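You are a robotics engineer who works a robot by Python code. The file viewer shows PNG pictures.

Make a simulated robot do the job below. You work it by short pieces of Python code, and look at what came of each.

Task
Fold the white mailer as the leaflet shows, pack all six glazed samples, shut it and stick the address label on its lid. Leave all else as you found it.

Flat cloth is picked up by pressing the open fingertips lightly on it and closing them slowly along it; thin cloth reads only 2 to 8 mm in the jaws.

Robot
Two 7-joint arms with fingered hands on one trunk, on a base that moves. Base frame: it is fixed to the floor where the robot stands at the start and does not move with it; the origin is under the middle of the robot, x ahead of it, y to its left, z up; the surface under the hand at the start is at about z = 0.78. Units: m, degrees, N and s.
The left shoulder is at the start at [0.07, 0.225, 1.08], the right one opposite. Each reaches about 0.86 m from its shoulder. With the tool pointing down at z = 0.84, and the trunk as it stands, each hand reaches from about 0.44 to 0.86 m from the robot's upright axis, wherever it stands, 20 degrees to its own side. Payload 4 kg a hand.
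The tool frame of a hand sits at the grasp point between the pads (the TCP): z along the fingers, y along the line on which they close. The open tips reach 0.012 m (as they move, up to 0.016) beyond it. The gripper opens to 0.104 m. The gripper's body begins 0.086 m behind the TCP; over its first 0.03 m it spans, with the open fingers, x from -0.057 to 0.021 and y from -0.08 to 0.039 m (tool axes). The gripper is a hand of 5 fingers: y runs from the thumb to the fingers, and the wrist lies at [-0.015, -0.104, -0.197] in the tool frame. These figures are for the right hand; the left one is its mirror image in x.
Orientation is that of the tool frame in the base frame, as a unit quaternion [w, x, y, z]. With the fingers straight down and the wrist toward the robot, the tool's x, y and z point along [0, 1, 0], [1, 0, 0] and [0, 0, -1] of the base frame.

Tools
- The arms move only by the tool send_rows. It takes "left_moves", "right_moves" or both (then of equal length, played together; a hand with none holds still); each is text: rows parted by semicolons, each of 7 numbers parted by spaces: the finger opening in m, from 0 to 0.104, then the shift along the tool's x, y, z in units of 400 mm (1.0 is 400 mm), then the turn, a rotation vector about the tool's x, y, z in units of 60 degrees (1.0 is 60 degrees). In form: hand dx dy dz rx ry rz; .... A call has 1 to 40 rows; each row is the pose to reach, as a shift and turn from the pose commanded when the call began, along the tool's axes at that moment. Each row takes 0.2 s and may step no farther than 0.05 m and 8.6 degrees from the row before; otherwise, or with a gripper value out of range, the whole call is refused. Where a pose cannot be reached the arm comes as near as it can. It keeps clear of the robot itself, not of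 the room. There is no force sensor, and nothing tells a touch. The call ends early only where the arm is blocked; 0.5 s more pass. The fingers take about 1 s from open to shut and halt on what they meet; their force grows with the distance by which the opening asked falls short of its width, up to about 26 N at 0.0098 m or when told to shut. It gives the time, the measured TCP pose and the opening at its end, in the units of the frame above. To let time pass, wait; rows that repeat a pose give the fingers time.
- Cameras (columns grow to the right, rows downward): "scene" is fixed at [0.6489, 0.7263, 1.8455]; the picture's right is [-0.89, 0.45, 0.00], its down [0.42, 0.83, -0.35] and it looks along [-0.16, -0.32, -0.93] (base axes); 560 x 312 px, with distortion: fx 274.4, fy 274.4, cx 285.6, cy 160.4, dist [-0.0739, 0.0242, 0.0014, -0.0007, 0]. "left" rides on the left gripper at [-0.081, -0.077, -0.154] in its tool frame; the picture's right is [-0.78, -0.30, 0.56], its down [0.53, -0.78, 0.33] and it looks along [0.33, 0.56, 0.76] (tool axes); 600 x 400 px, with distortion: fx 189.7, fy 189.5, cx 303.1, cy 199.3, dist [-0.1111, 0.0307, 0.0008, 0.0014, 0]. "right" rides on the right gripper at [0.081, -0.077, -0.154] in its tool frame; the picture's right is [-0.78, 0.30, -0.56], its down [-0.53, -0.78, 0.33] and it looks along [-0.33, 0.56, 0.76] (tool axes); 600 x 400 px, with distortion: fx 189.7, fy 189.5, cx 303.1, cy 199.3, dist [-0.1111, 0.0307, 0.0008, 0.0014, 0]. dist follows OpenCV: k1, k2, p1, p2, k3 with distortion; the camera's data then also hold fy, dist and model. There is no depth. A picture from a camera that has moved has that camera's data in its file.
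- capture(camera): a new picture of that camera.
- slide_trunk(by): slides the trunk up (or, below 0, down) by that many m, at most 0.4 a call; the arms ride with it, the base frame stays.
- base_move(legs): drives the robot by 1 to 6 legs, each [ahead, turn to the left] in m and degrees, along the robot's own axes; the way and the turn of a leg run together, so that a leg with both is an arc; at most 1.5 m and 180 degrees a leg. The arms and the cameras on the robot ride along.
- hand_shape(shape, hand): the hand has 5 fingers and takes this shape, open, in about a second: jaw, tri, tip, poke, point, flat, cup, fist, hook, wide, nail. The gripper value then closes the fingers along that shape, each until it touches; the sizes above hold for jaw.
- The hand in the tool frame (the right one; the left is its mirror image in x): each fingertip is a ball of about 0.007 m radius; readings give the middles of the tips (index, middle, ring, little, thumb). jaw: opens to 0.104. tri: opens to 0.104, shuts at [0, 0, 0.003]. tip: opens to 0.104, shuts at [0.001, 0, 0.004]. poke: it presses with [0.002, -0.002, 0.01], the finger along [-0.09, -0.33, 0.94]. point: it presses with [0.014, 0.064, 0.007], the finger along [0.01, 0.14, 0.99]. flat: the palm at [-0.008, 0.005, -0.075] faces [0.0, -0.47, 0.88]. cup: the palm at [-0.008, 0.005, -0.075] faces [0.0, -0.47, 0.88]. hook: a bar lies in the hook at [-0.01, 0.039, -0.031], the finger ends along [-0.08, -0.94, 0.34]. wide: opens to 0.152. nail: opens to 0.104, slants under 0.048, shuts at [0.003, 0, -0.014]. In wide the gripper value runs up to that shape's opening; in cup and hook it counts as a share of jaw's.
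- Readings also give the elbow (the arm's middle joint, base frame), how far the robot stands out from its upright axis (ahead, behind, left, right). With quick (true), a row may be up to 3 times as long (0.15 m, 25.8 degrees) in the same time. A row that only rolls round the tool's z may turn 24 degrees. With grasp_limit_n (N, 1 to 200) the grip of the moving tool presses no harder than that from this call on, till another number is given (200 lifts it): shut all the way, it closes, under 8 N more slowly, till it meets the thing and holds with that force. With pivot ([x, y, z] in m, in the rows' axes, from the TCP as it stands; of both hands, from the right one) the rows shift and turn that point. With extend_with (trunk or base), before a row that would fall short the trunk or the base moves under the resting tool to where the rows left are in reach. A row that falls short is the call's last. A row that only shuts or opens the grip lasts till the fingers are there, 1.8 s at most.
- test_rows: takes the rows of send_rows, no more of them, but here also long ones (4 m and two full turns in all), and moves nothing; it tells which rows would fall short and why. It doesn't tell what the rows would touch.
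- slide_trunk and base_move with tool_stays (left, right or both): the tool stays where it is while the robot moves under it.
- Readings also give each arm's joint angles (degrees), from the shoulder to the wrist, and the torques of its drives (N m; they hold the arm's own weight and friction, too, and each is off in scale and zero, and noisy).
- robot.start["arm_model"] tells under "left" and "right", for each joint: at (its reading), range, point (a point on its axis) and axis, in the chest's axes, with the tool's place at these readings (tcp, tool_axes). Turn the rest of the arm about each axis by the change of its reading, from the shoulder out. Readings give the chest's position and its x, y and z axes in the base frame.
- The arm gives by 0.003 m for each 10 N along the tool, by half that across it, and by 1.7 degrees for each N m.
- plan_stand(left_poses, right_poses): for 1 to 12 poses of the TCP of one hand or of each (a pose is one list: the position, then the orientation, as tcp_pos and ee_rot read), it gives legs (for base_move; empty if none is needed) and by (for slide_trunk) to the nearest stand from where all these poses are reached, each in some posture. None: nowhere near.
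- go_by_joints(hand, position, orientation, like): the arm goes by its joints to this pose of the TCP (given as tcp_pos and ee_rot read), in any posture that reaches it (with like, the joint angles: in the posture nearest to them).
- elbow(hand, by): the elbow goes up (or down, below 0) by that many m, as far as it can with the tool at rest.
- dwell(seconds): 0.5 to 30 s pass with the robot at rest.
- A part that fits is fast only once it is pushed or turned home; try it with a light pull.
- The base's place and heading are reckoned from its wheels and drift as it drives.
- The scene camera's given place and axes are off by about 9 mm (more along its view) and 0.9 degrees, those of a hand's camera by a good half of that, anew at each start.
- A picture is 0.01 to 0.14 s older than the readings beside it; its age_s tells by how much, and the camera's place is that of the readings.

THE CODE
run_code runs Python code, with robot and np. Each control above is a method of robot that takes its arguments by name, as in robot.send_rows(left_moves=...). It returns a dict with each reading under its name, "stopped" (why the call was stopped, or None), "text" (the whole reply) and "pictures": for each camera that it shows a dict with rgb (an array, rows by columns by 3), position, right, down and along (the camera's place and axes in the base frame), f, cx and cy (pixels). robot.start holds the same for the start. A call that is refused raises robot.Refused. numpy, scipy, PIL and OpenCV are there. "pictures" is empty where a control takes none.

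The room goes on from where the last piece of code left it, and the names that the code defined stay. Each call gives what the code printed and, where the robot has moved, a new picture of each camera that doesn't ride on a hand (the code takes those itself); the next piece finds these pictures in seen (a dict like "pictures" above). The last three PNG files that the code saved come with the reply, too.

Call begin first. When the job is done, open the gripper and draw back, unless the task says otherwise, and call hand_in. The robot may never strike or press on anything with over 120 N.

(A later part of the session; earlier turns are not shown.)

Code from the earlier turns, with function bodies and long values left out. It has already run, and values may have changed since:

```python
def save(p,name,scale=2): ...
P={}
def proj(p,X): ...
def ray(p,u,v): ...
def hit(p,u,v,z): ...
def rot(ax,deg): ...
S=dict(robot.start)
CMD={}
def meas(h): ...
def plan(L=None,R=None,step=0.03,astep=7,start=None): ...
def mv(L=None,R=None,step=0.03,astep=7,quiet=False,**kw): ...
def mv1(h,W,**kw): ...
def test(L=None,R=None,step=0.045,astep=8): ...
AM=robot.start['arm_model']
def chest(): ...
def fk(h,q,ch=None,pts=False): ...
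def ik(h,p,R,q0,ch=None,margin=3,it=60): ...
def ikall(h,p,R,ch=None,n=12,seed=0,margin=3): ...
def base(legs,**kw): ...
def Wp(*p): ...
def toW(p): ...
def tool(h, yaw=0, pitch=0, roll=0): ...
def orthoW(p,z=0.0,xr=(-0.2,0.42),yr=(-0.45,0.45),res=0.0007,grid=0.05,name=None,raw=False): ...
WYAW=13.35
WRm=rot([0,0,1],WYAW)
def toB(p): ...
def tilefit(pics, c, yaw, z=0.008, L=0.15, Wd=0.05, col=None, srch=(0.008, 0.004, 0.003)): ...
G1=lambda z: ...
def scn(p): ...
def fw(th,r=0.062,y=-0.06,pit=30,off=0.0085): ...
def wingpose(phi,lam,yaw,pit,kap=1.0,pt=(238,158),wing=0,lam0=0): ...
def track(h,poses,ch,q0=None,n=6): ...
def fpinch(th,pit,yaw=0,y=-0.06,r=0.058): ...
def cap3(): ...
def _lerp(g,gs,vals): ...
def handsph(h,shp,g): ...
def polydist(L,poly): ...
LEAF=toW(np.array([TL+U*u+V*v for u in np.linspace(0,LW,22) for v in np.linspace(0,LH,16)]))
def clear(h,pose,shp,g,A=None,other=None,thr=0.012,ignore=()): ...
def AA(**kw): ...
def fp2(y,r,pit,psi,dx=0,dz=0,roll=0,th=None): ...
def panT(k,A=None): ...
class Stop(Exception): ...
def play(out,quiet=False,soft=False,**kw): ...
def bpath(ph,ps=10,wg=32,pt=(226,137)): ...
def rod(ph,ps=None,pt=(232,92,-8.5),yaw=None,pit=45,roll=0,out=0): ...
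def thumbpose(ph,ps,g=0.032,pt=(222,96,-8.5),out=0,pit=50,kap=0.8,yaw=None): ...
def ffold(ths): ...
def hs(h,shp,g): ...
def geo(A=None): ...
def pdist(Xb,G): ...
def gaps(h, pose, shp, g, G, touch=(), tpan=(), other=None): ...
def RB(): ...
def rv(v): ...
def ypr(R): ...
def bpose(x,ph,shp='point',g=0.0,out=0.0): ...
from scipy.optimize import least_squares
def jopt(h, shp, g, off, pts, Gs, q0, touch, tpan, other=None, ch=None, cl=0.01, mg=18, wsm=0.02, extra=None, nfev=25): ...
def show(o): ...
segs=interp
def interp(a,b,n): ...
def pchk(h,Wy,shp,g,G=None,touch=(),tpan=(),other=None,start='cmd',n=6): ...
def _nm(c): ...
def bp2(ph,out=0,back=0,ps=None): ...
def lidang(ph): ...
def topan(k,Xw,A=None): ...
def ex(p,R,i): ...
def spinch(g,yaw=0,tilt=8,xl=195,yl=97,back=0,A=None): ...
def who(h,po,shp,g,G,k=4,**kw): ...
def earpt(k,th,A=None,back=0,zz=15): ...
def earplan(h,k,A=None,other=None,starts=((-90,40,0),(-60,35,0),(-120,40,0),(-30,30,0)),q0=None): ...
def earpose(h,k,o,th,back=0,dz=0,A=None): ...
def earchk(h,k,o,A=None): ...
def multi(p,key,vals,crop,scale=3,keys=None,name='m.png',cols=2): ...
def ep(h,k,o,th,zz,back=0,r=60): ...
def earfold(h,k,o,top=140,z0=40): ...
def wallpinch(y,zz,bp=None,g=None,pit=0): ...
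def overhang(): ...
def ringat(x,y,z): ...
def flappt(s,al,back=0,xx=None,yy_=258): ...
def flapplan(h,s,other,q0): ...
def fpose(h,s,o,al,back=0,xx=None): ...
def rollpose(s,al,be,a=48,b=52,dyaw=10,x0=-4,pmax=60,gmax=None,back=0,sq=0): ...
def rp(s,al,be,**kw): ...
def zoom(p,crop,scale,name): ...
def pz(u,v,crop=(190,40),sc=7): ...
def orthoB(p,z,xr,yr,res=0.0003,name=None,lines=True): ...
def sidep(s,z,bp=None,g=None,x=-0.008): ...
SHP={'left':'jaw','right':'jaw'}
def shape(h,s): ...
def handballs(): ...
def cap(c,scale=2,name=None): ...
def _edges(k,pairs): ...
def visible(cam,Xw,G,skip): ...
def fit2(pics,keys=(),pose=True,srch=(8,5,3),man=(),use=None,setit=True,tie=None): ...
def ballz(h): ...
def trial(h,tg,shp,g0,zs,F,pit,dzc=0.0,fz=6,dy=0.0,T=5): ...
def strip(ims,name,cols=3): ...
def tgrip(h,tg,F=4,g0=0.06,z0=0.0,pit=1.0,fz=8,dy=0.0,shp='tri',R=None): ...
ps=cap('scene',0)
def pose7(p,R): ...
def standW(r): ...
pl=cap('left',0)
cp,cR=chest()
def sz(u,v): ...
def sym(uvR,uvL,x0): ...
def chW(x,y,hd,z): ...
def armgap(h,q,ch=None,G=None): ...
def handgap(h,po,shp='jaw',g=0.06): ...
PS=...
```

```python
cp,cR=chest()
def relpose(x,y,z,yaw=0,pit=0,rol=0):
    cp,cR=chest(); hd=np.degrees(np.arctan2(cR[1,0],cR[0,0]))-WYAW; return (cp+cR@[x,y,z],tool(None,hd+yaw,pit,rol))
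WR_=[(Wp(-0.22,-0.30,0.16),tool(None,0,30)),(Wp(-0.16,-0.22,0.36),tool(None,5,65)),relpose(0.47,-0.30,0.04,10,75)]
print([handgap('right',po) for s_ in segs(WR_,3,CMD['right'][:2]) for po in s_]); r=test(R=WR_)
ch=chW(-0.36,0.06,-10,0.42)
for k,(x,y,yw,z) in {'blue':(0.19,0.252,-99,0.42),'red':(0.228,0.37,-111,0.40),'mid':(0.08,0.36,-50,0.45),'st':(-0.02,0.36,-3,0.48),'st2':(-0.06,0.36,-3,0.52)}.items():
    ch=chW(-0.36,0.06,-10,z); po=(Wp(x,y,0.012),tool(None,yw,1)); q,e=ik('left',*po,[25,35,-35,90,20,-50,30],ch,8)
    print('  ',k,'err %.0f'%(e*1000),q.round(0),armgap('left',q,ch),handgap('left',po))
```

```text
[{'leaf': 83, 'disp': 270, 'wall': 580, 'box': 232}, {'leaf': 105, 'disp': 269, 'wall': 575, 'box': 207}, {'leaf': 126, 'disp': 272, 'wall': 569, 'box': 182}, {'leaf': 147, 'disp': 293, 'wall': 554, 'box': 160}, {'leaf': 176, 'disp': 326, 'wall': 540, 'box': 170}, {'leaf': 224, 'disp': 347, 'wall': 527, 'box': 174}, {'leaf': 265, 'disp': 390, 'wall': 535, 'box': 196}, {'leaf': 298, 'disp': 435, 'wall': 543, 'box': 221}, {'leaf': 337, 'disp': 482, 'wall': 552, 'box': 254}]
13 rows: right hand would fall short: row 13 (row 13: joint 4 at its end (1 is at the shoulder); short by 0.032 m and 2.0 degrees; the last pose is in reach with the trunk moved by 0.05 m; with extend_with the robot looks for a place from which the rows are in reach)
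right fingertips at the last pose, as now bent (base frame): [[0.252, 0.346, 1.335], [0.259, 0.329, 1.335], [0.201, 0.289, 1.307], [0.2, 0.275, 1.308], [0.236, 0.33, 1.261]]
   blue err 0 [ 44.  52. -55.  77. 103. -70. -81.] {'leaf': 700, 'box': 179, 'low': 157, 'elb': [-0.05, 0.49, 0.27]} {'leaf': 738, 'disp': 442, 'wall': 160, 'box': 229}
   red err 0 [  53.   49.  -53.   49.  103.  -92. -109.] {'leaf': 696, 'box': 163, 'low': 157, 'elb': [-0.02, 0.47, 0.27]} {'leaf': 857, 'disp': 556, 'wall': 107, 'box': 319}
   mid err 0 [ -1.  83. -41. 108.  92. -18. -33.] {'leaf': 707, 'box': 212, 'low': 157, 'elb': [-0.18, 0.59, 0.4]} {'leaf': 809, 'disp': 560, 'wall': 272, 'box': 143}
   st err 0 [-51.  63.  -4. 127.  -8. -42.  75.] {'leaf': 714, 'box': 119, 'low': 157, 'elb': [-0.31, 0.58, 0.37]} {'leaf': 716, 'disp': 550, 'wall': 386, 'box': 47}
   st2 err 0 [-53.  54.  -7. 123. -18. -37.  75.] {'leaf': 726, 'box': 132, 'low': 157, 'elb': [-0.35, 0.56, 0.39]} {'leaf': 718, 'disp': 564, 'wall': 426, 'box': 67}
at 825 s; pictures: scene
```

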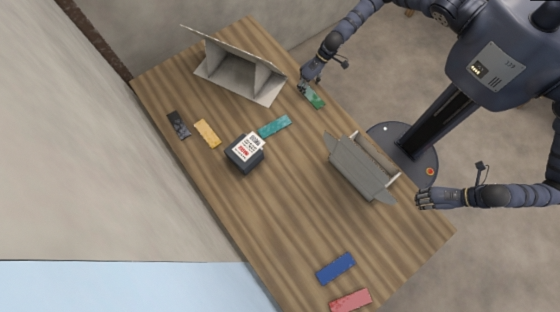

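```python
WR_=WR_[:2]+[relpose(0.53,-0.30,-0.01,10,70)]
mv(R=WR_,step=0.04)
mv(L=[(Wp(-0.16,0.44,0.14),tool(None,-60,5))],quiet=True)
pics=cap3(); fit2(pics[:1]+pics[2:],(),srch=(6,4,3),setit=False)
def goto(x,y,hd,final=0.0):
    # legs to a stand given in W; with final>0 the last leg is a straight drive of that length along hd
    X,Y,H=S['robot x, y, heading']; c=toW(np.array([X,Y,0]))[:2]; H-=WYAW
    t=np.array([x,y])-final*np.array([np.cos(np.radians(hd)),np.sin(np.radians(hd))]); d=t-c; L=np.linalg.norm(d); a=np.degrees(np.arctan2(d[1],d[0])); w=lambda a:(a+180)%360-180
    if abs(w(a-H))>100: a=w(a+180); L=-L
    legs=[[0,w(a-H)],[L,0],[0,w(hd-a)],[final,0]] if abs(L)>0.01 else [[0,w(hd-H)],[final,0]]
    return [[round(float(l[0]),4),round(float(l[1]),2)] for l in legs if abs(l[0])>0.002 or abs(l[1])>0.4]
def where():
    X,Y,H=S['robot x, y, heading']; print('stand W',toW(np.array([X,Y,0]))[:2].round(3),round(H-WYAW,1),'chest z',round(S['chest position'][2]-0.78,3),'L',toW(CMD['left'][0]).round(3),'R',toW(CMD['right'][0]).round(3))
legs=goto(-0.37,0.06,-11); print(legs); base(legs); where()
pl=cap('left',2); ps=cap('scene',0)
```

```text
right p [0.3018 0.3457 1.2478] err mm [ 3.9  0.4 -3.7] deg 0.3 gap 0.062 q [3.5, 38.0, 15.5, 135.1, 28.5, -31.1, 19.2] elb [-0.0873, 0.1253, 1.0066]
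fit2 [-166.8   38.9   -0.4] {} n 291 med px 0.51
[[0.0, -9.99], [0.277, 0.0]]
stopped None base [-0.0062, 0.5337, 2.0] chest [-0.0054, 0.5349, 1.2608]
left p [0.4592 0.8838 0.9177] err mm [0. 0. 0.] deg 0.0 gap 0.0358 q [9.5, 53.6, -6.9, 98.4, 86.7, -71.0, -50.7] elb [0.0977, 1.0291, 1.0681]
right p [0.536  0.2519 1.247 ] err mm [0. 0. 0.] deg 0.0 gap 0.062 q [3.5, 37.8, 15.4, 135.0, 28.4, -30.9, 19.1] elb [0.11, 0.1062, 1.0064]
stand W [-0.371  0.058] -11.3 chest z 0.481 L [0.162 0.292 0.138] R [ 0.092 -0.34   0.467]
at 834 s; pictures: scene, left.png
```

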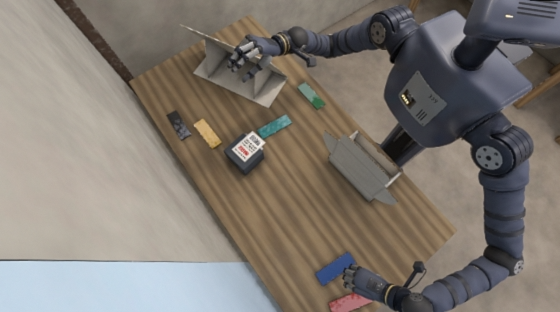

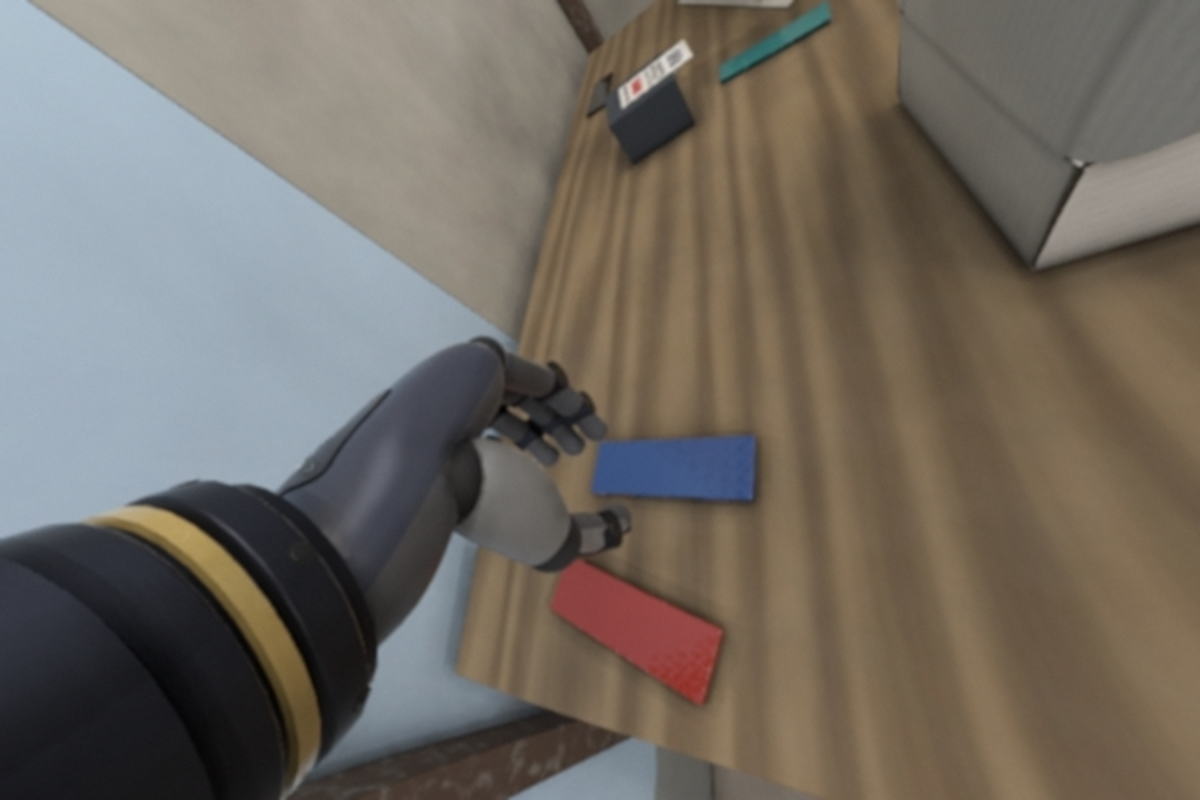

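```python
import inspect
where()
cap('scene',2,'s.png'); cap('left',2,'l.png')
print(SHP, CMD)
```

```text
stand W [-0.371  0.058] -11.3 chest z 0.481 L [0.162 0.292 0.138] R [ 0.092 -0.34   0.467]
{'left': 'jaw', 'right': 'tri'} {'left': [array([0.4592, 0.8838, 0.9177]), array([[ 0.8386,  0.5432,  0.0411],
       [ 0.5448, -0.8352, -0.0753],
       [-0.0066,  0.0856, -0.9963]]), 0.035], 'right': [array([0.536 , 0.2519, 1.247 ]), array([[-0.2071,  0.336 ,  0.9188],
       [ 0.9783,  0.0718,  0.1943],
       [-0.0007,  0.9391, -0.3436]]), 0.062]}
at 834 s; pictures: s.png, l.png
```

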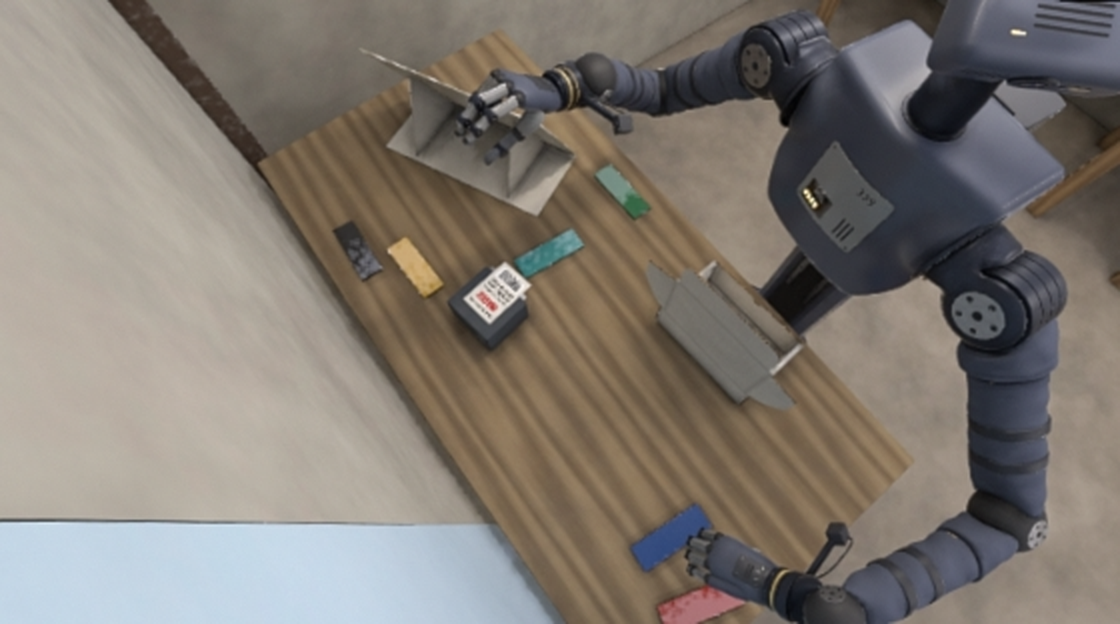

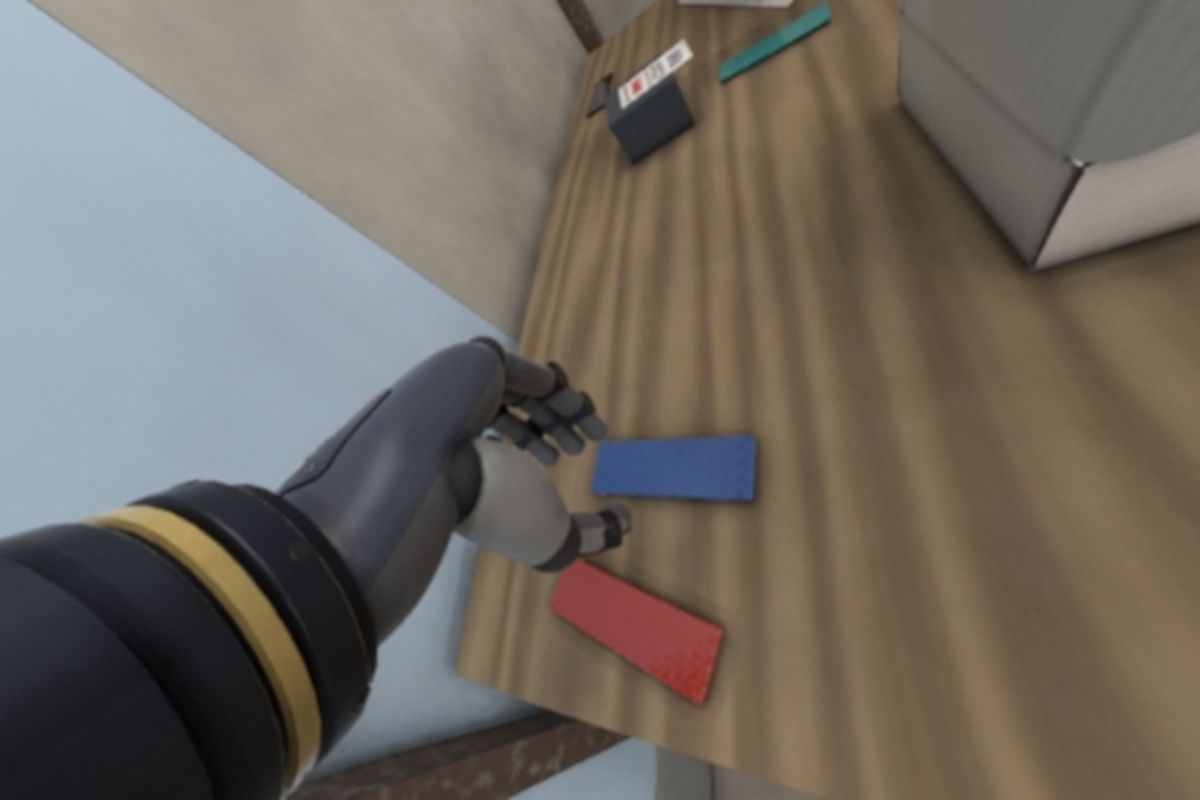

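```python
TB=tilefit([P['left']],(0.19,0.252),-99); TR=tilefit([P['left']],(0.228,0.37),-111)
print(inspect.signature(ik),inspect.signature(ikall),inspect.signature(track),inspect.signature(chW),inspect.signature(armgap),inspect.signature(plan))
print(S['left_joint angles'])
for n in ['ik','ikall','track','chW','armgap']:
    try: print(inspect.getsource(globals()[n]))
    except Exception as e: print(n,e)
```

```text
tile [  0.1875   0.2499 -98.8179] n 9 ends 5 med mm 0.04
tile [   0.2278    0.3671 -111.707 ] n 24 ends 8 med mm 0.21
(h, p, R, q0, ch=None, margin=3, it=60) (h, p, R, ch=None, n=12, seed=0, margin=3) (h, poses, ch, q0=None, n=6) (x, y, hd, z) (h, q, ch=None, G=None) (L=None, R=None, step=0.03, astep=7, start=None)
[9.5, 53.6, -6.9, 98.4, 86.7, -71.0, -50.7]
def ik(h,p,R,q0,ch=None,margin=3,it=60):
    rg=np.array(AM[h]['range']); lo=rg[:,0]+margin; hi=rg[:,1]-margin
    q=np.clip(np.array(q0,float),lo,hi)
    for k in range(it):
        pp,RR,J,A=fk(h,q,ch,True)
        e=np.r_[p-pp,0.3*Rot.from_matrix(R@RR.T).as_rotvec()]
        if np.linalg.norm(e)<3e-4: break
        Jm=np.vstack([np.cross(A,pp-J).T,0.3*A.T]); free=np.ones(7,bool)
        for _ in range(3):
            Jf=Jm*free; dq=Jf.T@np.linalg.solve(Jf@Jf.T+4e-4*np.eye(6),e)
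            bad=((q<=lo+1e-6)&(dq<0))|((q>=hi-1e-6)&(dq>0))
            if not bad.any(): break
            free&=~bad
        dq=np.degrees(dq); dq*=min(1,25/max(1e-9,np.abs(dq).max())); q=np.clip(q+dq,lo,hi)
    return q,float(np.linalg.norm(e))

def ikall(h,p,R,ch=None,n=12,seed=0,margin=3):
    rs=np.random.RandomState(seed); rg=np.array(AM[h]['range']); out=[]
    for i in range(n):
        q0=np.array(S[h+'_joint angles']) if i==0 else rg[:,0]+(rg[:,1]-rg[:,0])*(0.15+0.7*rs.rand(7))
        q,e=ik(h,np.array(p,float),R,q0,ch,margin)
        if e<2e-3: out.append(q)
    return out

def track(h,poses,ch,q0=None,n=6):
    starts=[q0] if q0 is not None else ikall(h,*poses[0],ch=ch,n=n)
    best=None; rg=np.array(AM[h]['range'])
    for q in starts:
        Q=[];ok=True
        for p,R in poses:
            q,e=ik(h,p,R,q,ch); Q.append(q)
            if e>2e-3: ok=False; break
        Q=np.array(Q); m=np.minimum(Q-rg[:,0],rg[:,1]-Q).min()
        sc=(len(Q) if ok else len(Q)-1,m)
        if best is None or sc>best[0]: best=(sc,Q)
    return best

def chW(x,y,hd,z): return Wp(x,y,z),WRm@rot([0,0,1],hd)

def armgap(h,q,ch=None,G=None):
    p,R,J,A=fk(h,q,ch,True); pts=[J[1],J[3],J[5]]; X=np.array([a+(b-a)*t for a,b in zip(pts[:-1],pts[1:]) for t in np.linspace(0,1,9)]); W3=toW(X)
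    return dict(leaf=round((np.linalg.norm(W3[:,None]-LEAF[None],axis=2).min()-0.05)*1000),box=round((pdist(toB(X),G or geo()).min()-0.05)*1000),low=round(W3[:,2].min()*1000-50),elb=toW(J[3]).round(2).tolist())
at 834 s; pictures: none, as the robot has not moved
```

```python
def tpose(tg,z,pit=1.0): return (Wp(tg[0],tg[1],z),tool(None,tg[2],pit))
def tline(a,b,z,n=8): return [tpose(np.array(a)+(np.array(b)-np.array(a))*t,z) for t in np.linspace(0,1,n)]
ST=(-0.03,0.355,-3)
X0,Y0,H0=-0.371,0.058,-11.3
for cz in (0.36,0.38,0.40,0.42,0.44,0.46,0.48):
    ch=chW(X0,Y0,H0,cz)
    o=[]
    for tg in (TB,TR):
        b=track('left',tline(tg,ST,0.008,10),ch)
        o.append(None if b is None else (b[0][0],round(b[0][1]),armgap('left',b[1][0],ch)['box'],armgap('left',b[1][-1],ch)['box']))
    print(cz,o)
print(chest()[0],toW(chest()[0]))
```

```text
0.36 [(8, 3, 129, 121), (9, 3, 126, 130)]
0.38 [(9, 3, 136, 122), (9, 3, 133, 122)]
0.4 [(10, 4, 99, 117), (10, 4, 140, 117)]
0.42 [(10, 7, 91, 117), (10, 7, 146, 117)]
0.44 [(10, 10, 86, 114), (10, 10, 134, 117)]
0.46 [(10, 14, 155, 117), (10, 14, 160, 117)]
0.48 [(10, 17, 159, 117), (10, 17, 168, 117)]
[-0.0054  0.5349  1.2608] [-0.3701  0.0593  0.4808]
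at 834 s; pictures: none, as the robot has not moved
```

```python
h='left'
shape(h,'tri')
Wy=[(*tpose(TB,0.06),0.06)]
r=test(L=Wy+[tpose(TB,0.008)]+tline(TB,ST,0.012,6))
mv1(h,Wy,step=0.03)
p=cap('left',2,'l.png'); TB=tilefit([p],TB[:2],TB[2]); print(S['left_joint angles'],S['left_fingertips'])
```

```text
left tri 0.1021 [[-0.0091, 0.0567, 0.0023], [0.0091, 0.0583, 0.0041], [0.0254, -0.0075, -0.0517], [0.0362, -0.0086, -0.057], [0.0007, -0.0577, 0.002]]
22 rows: every row is in reach
left fingertips at the last pose, as now bent (base frame): [[0.315, 0.903, 0.791], [0.313, 0.921, 0.79], [0.245, 0.925, 0.846], [0.241, 0.936, 0.851], [0.2, 0.892, 0.79]]
left p [0.4932 0.85   0.8411] err mm [-0.4  1.7  1.1] deg 0.3 gap 0.0601 q [29.4, 40.4, -25.1, 73.8, 83.6, -84.6, -81.8] elb [0.1906, 0.9749, 1.0475]
tile [  0.1858   0.2508 -99.3288] n 22 ends 5 med mm 0.07
[29.4, 40.4, -25.1, 73.8, 83.6, -84.6, -81.8] [[-0.0094, 0.0376, 0.0043], [0.0094, 0.0372, 0.0042], [0.0248, -0.0069, -0.0547], [0.037, -0.0072, -0.0612], [-0.0002, -0.0384, 0.0027]]
at 836 s; pictures: scene, l.png
```

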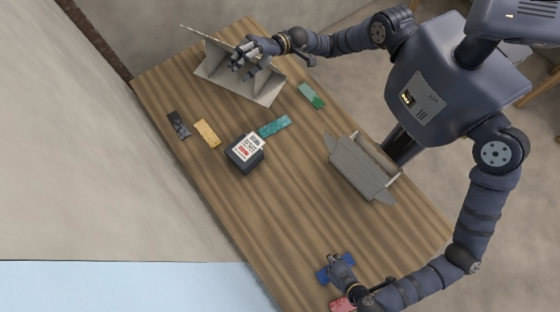

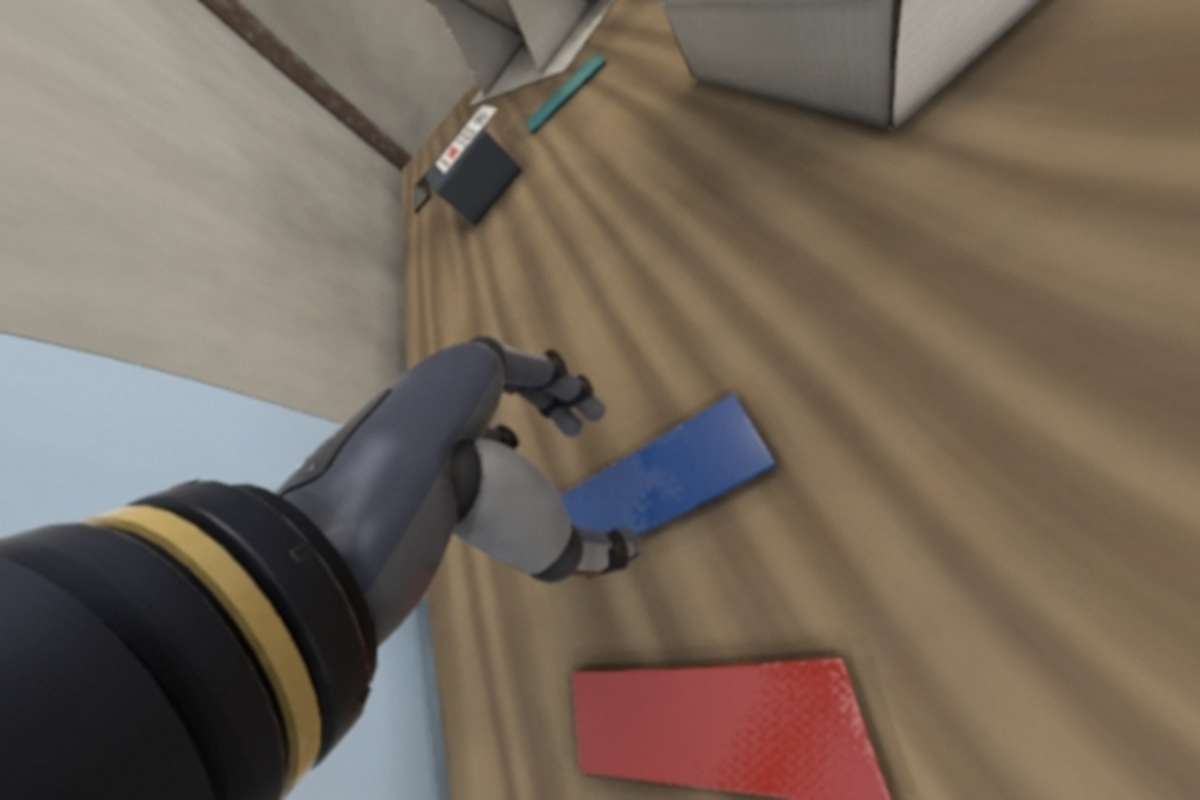

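```python
TB=np.array([0.1865,0.2505,-99.0])
G0,zt,tau=tgrip(h,TB)
print(zt)
def lowcarry(h,pts,zt,lift=0.003,step=0.03,astep=7,pit=1.0):
    p0=toW(CMD[h][0])
    mv1(h,[(Wp(p0[0],p0[1],zt+lift),)],step=0.003,quiet=True); print('lifted gap',S[h+'_finger_gap'],ballz(h)[[0,1,4]])
    if S[h+'_finger_gap']<0.038: return False
    mv1(h,[tpose(t,zt+lift,pit) for t in pts],step=step,astep=astep,quiet=True); print('carried gap',S[h+'_finger_gap'],ballz(h)[[0,1,4]],'t',S.get('time'))
    return S[h+'_finger_gap']>0.038
def setdown(h,z,zup=0.06,g=0.064):
    p0=toW(CMD[h][0]); mv1(h,[(Wp(p0[0],p0[1],z),)],step=0.003,quiet=True)
    mv1(h,[(None,None,g)],quiet=True,grasp_limit_n=200); mv1(h,[(Wp(p0[0],p0[1],zup),)],step=0.015,quiet=True)
if S['left_finger_gap']>0.038:
    ok=lowcarry(h,[(0.10,0.28,-70),(-0.03,0.355,-3)],zt,lift=0.004)
    cap('left',2,'l0.png')
    setdown(h,zt+0.0005)
    p=cap('left',2,'l.png'); TB=tilefit([p],(-0.035,0.355),-3,srch=(0.012,0.004,0.003))
print(S['left_joint angles'])
```

```text
z 0.006 F [-0.   1.3  8.6] gap 0.0606 balls [8.1 8.2 8. ]
  closed 0.0449 balls [7.4 8.2 7.8] F [0.4 0.7 8.1] [[-0.0095, 0.0243, 0.0048], [0.0091, 0.0246, 0.0041], [0.0253, -0.0065, -0.0584], [0.0355, -0.0076, -0.0637], [0.0002, -0.038, 0.0038]]
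0.01200000000000001
lifted gap 0.0439 [13.4 13.  13. ]
carried gap 0.0353 [15.7 16.  16.1] t None
tile [-0.0342  0.356  -5.2924] n 17 ends 6 med mm 0.10
[-46.8, 18.5, 23.0, 135.9, 24.2, -55.4, 7.9]
at 850 s; pictures: scene, l0.png, l.png
```

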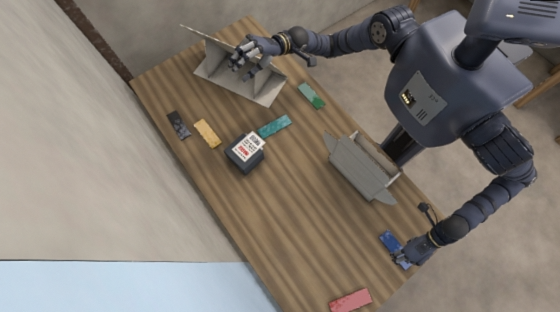

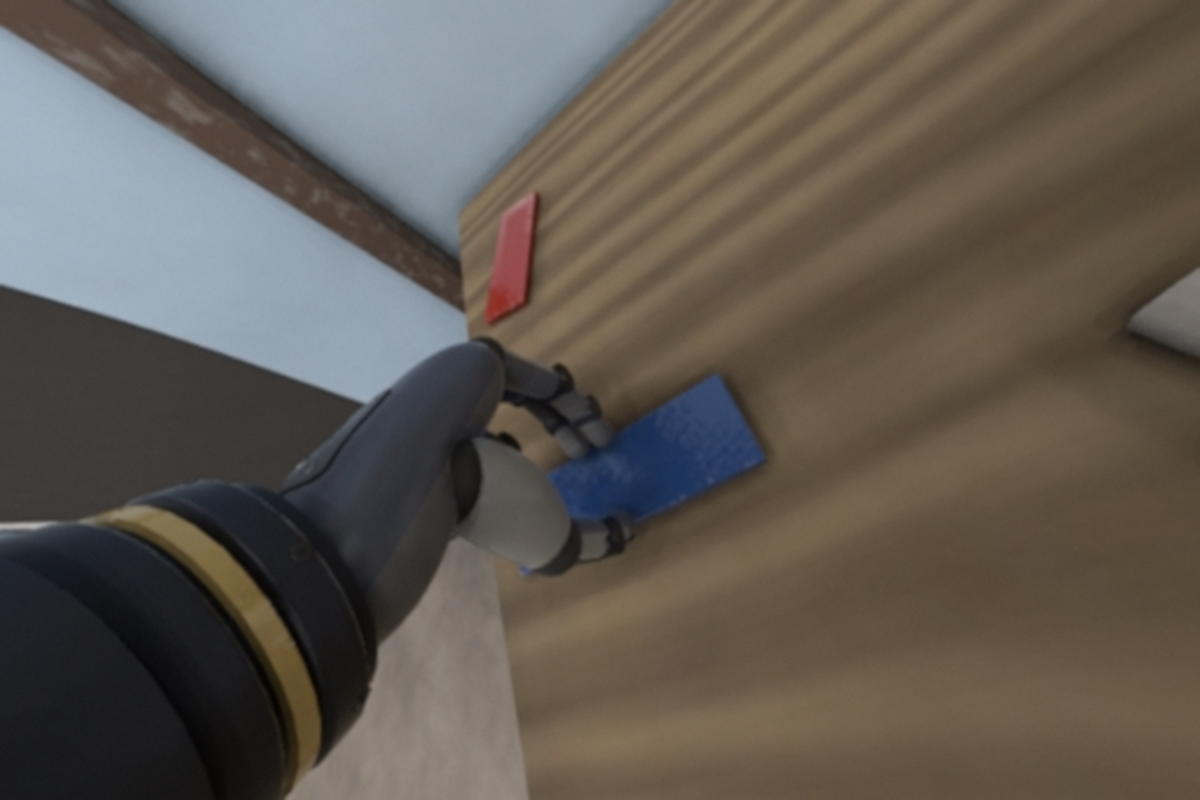

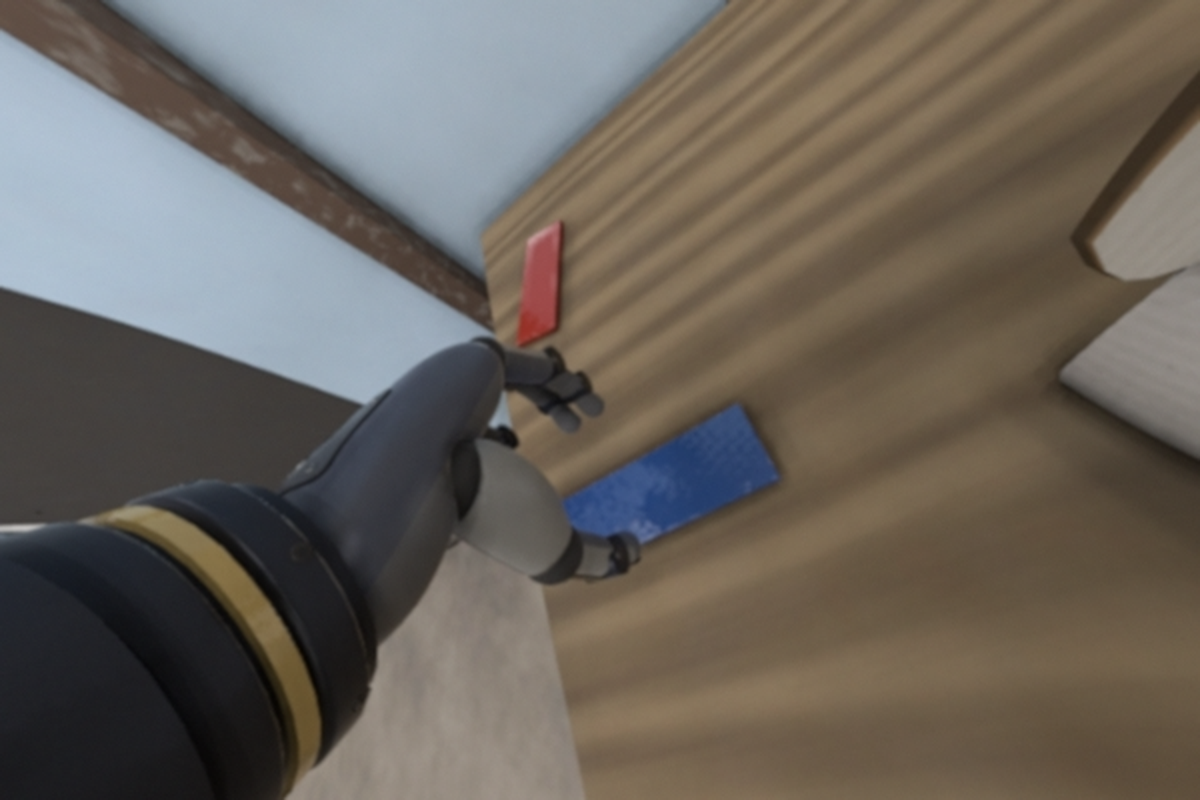

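```python
mv1(h,[(*tpose((0.10,0.34,-55),0.07),0.06),tpose(TR,0.06)],step=0.03)
p=cap('left',2,'l0.png'); TR=tilefit([p],TR[:2],TR[2]); print(S['left_joint angles'])
```

```text
left p [0.5046 0.9715 0.8401] err mm [-1.4 -0.1  0.1] deg 0.2 gap 0.0598 q [46.5, 39.9, -29.5, 38.9, 82.9, -98.5, -115.8] elb [0.248, 0.9734, 1.0939]
tile [   0.2278    0.3673 -111.0645] n 30 ends 4 med mm 0.33
[46.5, 39.9, -29.5, 38.9, 82.9, -98.5, -115.8]
at 854 s; pictures: scene, l0.png
```

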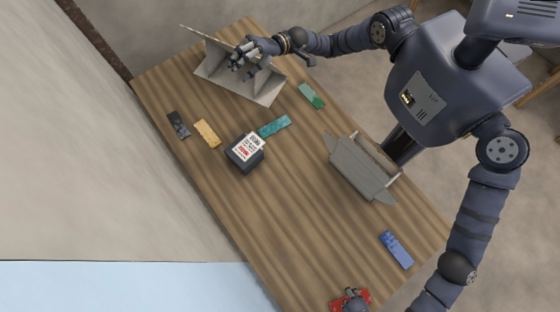

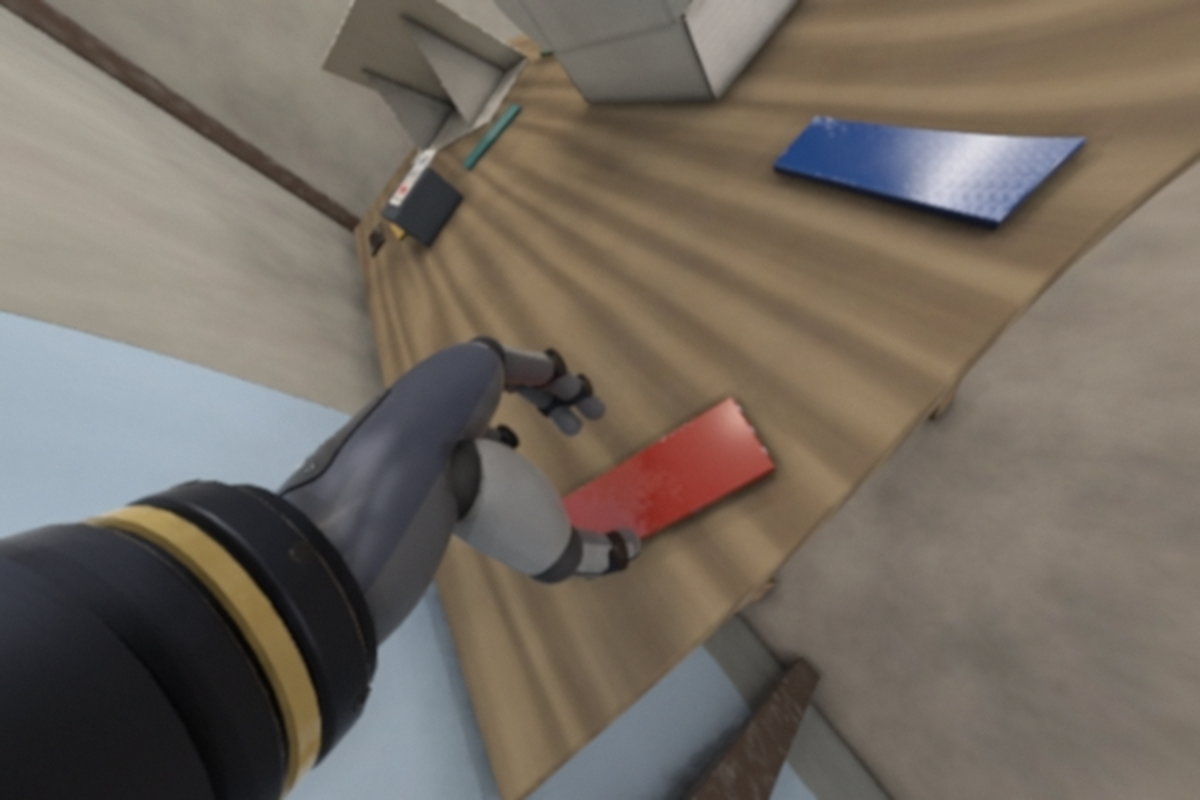

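```python
G0,zt,tau=tgrip(h,TR)
print(zt)
if S['left_finger_gap']>0.038:
    ok=lowcarry(h,[(0.15,0.345,-65),(0.068,0.35,-5)],zt,lift=0.002)
    setdown(h,zt-0.001)
    p=cap('left',2,'l.png'); TR=tilefit([p],(0.062,0.35),-5,srch=(0.012,0.004,0.003)); TB=tilefit([p],TB[:2],TB[2])
print(S['left_joint angles'])
```

```text
z 0.006 F [-1.   0.6 11. ] gap 0.0618 balls [7.8 8.  7.6]
  closed 0.0457 balls [8.5 8.  7.7] F [0.3 2.2 8.9] [[-0.0078, 0.0256, 0.0033], [0.0084, 0.0258, 0.0039], [0.0254, -0.0071, -0.0601], [0.036, -0.0085, -0.0645], [-0.0011, -0.0365, 0.0038]]
0.011699999999999933
lifted gap 0.0448 [11.5 10.8 10.9]
carried gap 0.0418 [12.6 12.7 12.5] t None
tile [ 0.0646  0.3509 -8.1258] n 21 ends 4 med mm 0.51
tile [-0.0356  0.3576 -4.7067] n 22 ends 6 med mm 0.13
[-28.2, 32.8, 13.6, 124.5, 25.2, -61.0, 16.8]
at 869 s; pictures: scene, l.png
```

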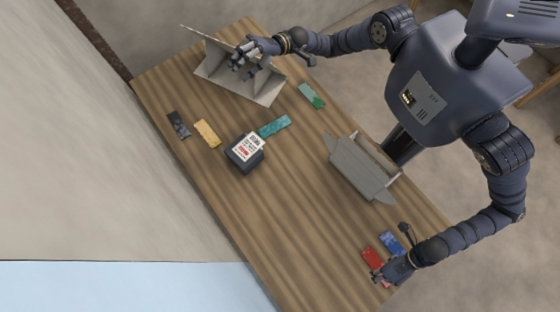

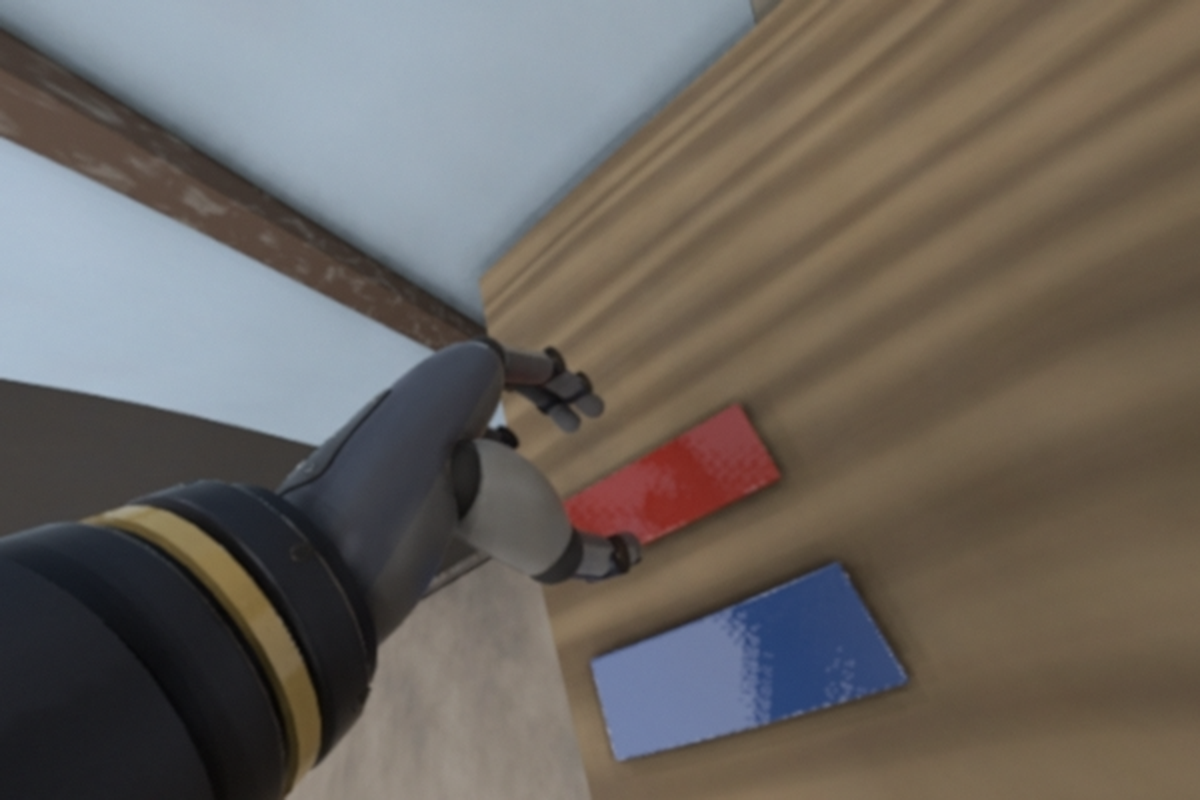

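```python
def tcen(h):
    t=np.array(S[h+'_fingertips']); return 0.5*(t[:2,1].mean()+t[4,1])
def stack_on(h,src,dst,zd=0.008,lift=0.0025,pit=1.0):
    G0,zt,tau=tgrip(h,src)
    if S[h+'_finger_gap']<0.04: print('no grip'); return False
    dy=tcen(h); p0=toW(CMD[h][0]); Rd=tool(None,dst[2],pit); z=zt+zd+lift
    mv1(h,[(Wp(p0[0],p0[1],z),),(Wp(dst[0],dst[1],z)-Rd@[0,dy,0],Rd),(Wp(dst[0],dst[1],zt+zd-0.001)-Rd@[0,dy,0],Rd)],step=0.015,quiet=True)
    print('on stack gap',S[h+'_finger_gap'],ballz(h)[[0,1,4]],'dy',dy,tcen(h))
    mv1(h,[(None,None,0.066)],quiet=True,grasp_limit_n=200); mv1(h,[(Wp(dst[0],dst[1],0.06),)],step=0.015,quiet=True)
    return True
TB=np.array([-0.035,0.357,-5.0])
stack_on(h,TR,TB)
p=cap('left',2,'l.png'); TR=tilefit([p],TB[:2],TB[2],z=0.016)
```

```text
z 0.0045 F [ 0.1 -0.5  9.2] gap 0.0599 balls [8.7 7.4 8.6]
  closed 0.0481 balls [7.1 8.1 8.4] F [-1.2 -0.4  8.9] [[-0.0091, 0.0294, 0.0043], [0.0093, 0.0262, 0.0032], [0.0241, -0.0066, -0.0578], [0.0363, -0.0083, -0.0638], [-0.0003, -0.0375, 0.0023]]
on stack gap 0.0061 [16.8 17.4 17.7] dy -0.00485 -0.0038
tile [-0.0386  0.3561 -4.8928] n 24 ends 6 med mm 0.18
at 880 s; pictures: scene, l.png
```

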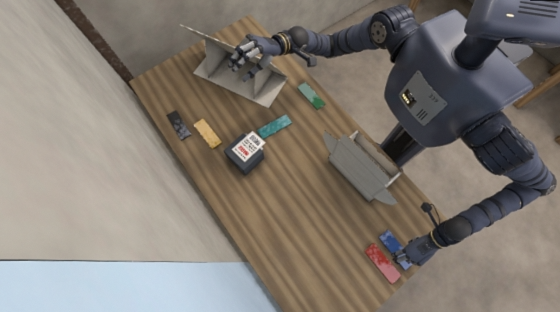

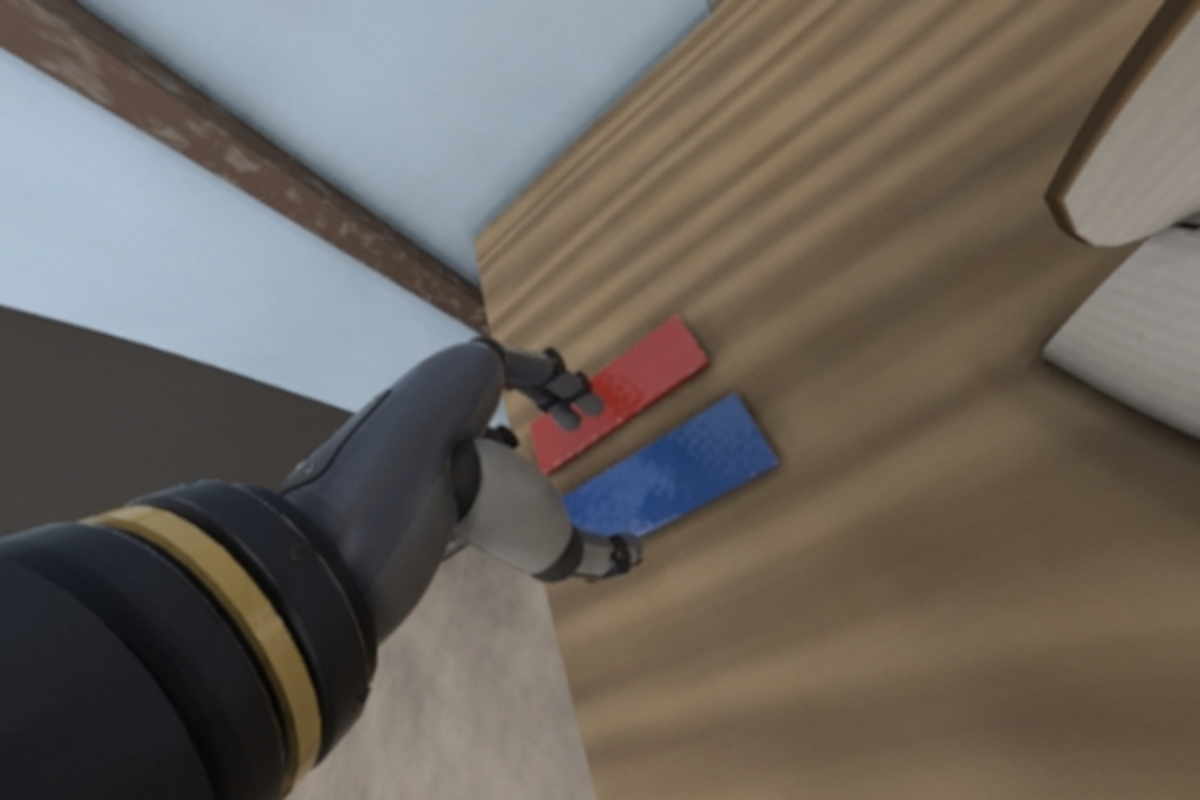

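```python
TR=tilefit([p],(0.043,0.352),-6,srch=(0.012,0.004,0.003)); TB=tilefit([p],TB[:2],TB[2])
orthoW(p,0.008,(-0.12,0.14),(0.2,0.52),res=0.0004,grid=0.02,name='o.png');
```

```text
tile [ 0.0426  0.3521 -2.9139] n 27 ends 7 med mm 0.23
tile [-0.0344  0.356  -4.6844] n 26 ends 5 med mm 0.28
at 880 s; pictures: o.png
```

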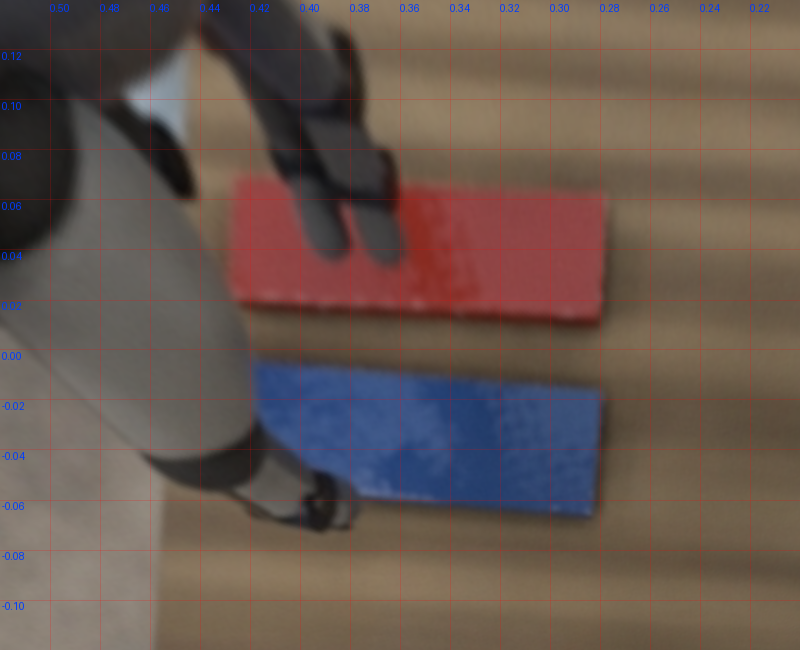

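```python
def tgrip2(h,tg,F=4,g0=0.059,z0=0.0,pit=1.0,fz=7,dy=0.0):
    G0,zt,tau=tgrip(h,tg,F=F,g0=g0,z0=z0,pit=pit,fz=fz,dy=dy); zc=toW(CMD[h][0])[2]-z0
    for k in range(4):
        t=np.array(S[h+'_fingertips']); w=t[:2,1]-t[4,1]
        if S[h+'_finger_gap']<0.0465 and w.max()<0.0645: break
        mv1(h,[(G0(zc+0.002),)],quiet=True); mv1(h,[(G0(zc),)],quiet=True)
        print('  ease',S[h+'_finger_gap'],ballz(h)[[0,1,4]],(np.array(S[h+'_fingertips'])[[0,1,4],1]*1000).round(1))
    return G0,toW(meas(h)[0])[2]-z0,tau
def stack_on(h,src,dst,zd=0.008,lift=0.002,pit=1.0):
    G0,zt,tau=tgrip2(h,src)
    if not 0.04<S[h+'_finger_gap']<0.0468: print('no grip'); return False
    dy=tcen(h); p0=toW(CMD[h][0]); Rd=tool(None,dst[2],pit); z=zt+zd+lift
    zs=np.linspace(p0[2],z,5)[1:]
    mv1(h,[(Wp(p0[0],p0[1],zz),) for zz in zs]+[(Wp(dst[0],dst[1],z)-Rd@[0,dy,0],Rd),(Wp(dst[0],dst[1],zt+zd-0.001)-Rd@[0,dy,0],Rd)],step=0.02,quiet=True)
    g=S[h+'_finger_gap']; print('on stack gap',g,ballz(h)[[0,1,4]],'dy',dy,tcen(h))
    mv1(h,[(None,None,0.066)],quiet=True,grasp_limit_n=200); mv1(h,[(Wp(dst[0],dst[1],0.06),)],step=0.015,quiet=True)
    return g>0.035
mv1(h,[(*tpose(TR,0.05),0.059)],quiet=True)
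ok=stack_on(h,TR,TB)
p=cap('left',2,'l.png')
if ok: TR=tilefit([p],TB[:2],TB[2],z=0.016)
```

```text
z 0.0075 F [-0.9  0.8  9.2] gap 0.0585 balls [8.4 8.6 8.9]
  closed 0.0449 balls [9.1 9.4 8.7] F [-3.6  0.4 10.1] [[-0.0093, 0.0262, 0.0039], [0.0097, 0.0258, 0.0035], [0.0257, -0.0057, -0.0613], [0.0364, -0.0072, -0.0669], [-0.0003, -0.0354, 0.0036]]
on stack gap 0.0445 [17.8 18.1 17.6] dy -0.004699999999999999 -0.004449999999999999
tile [-0.0359  0.3565 -4.6105] n 25 ends 4 med mm 0.21
at 892 s; pictures: scene, l.png
```

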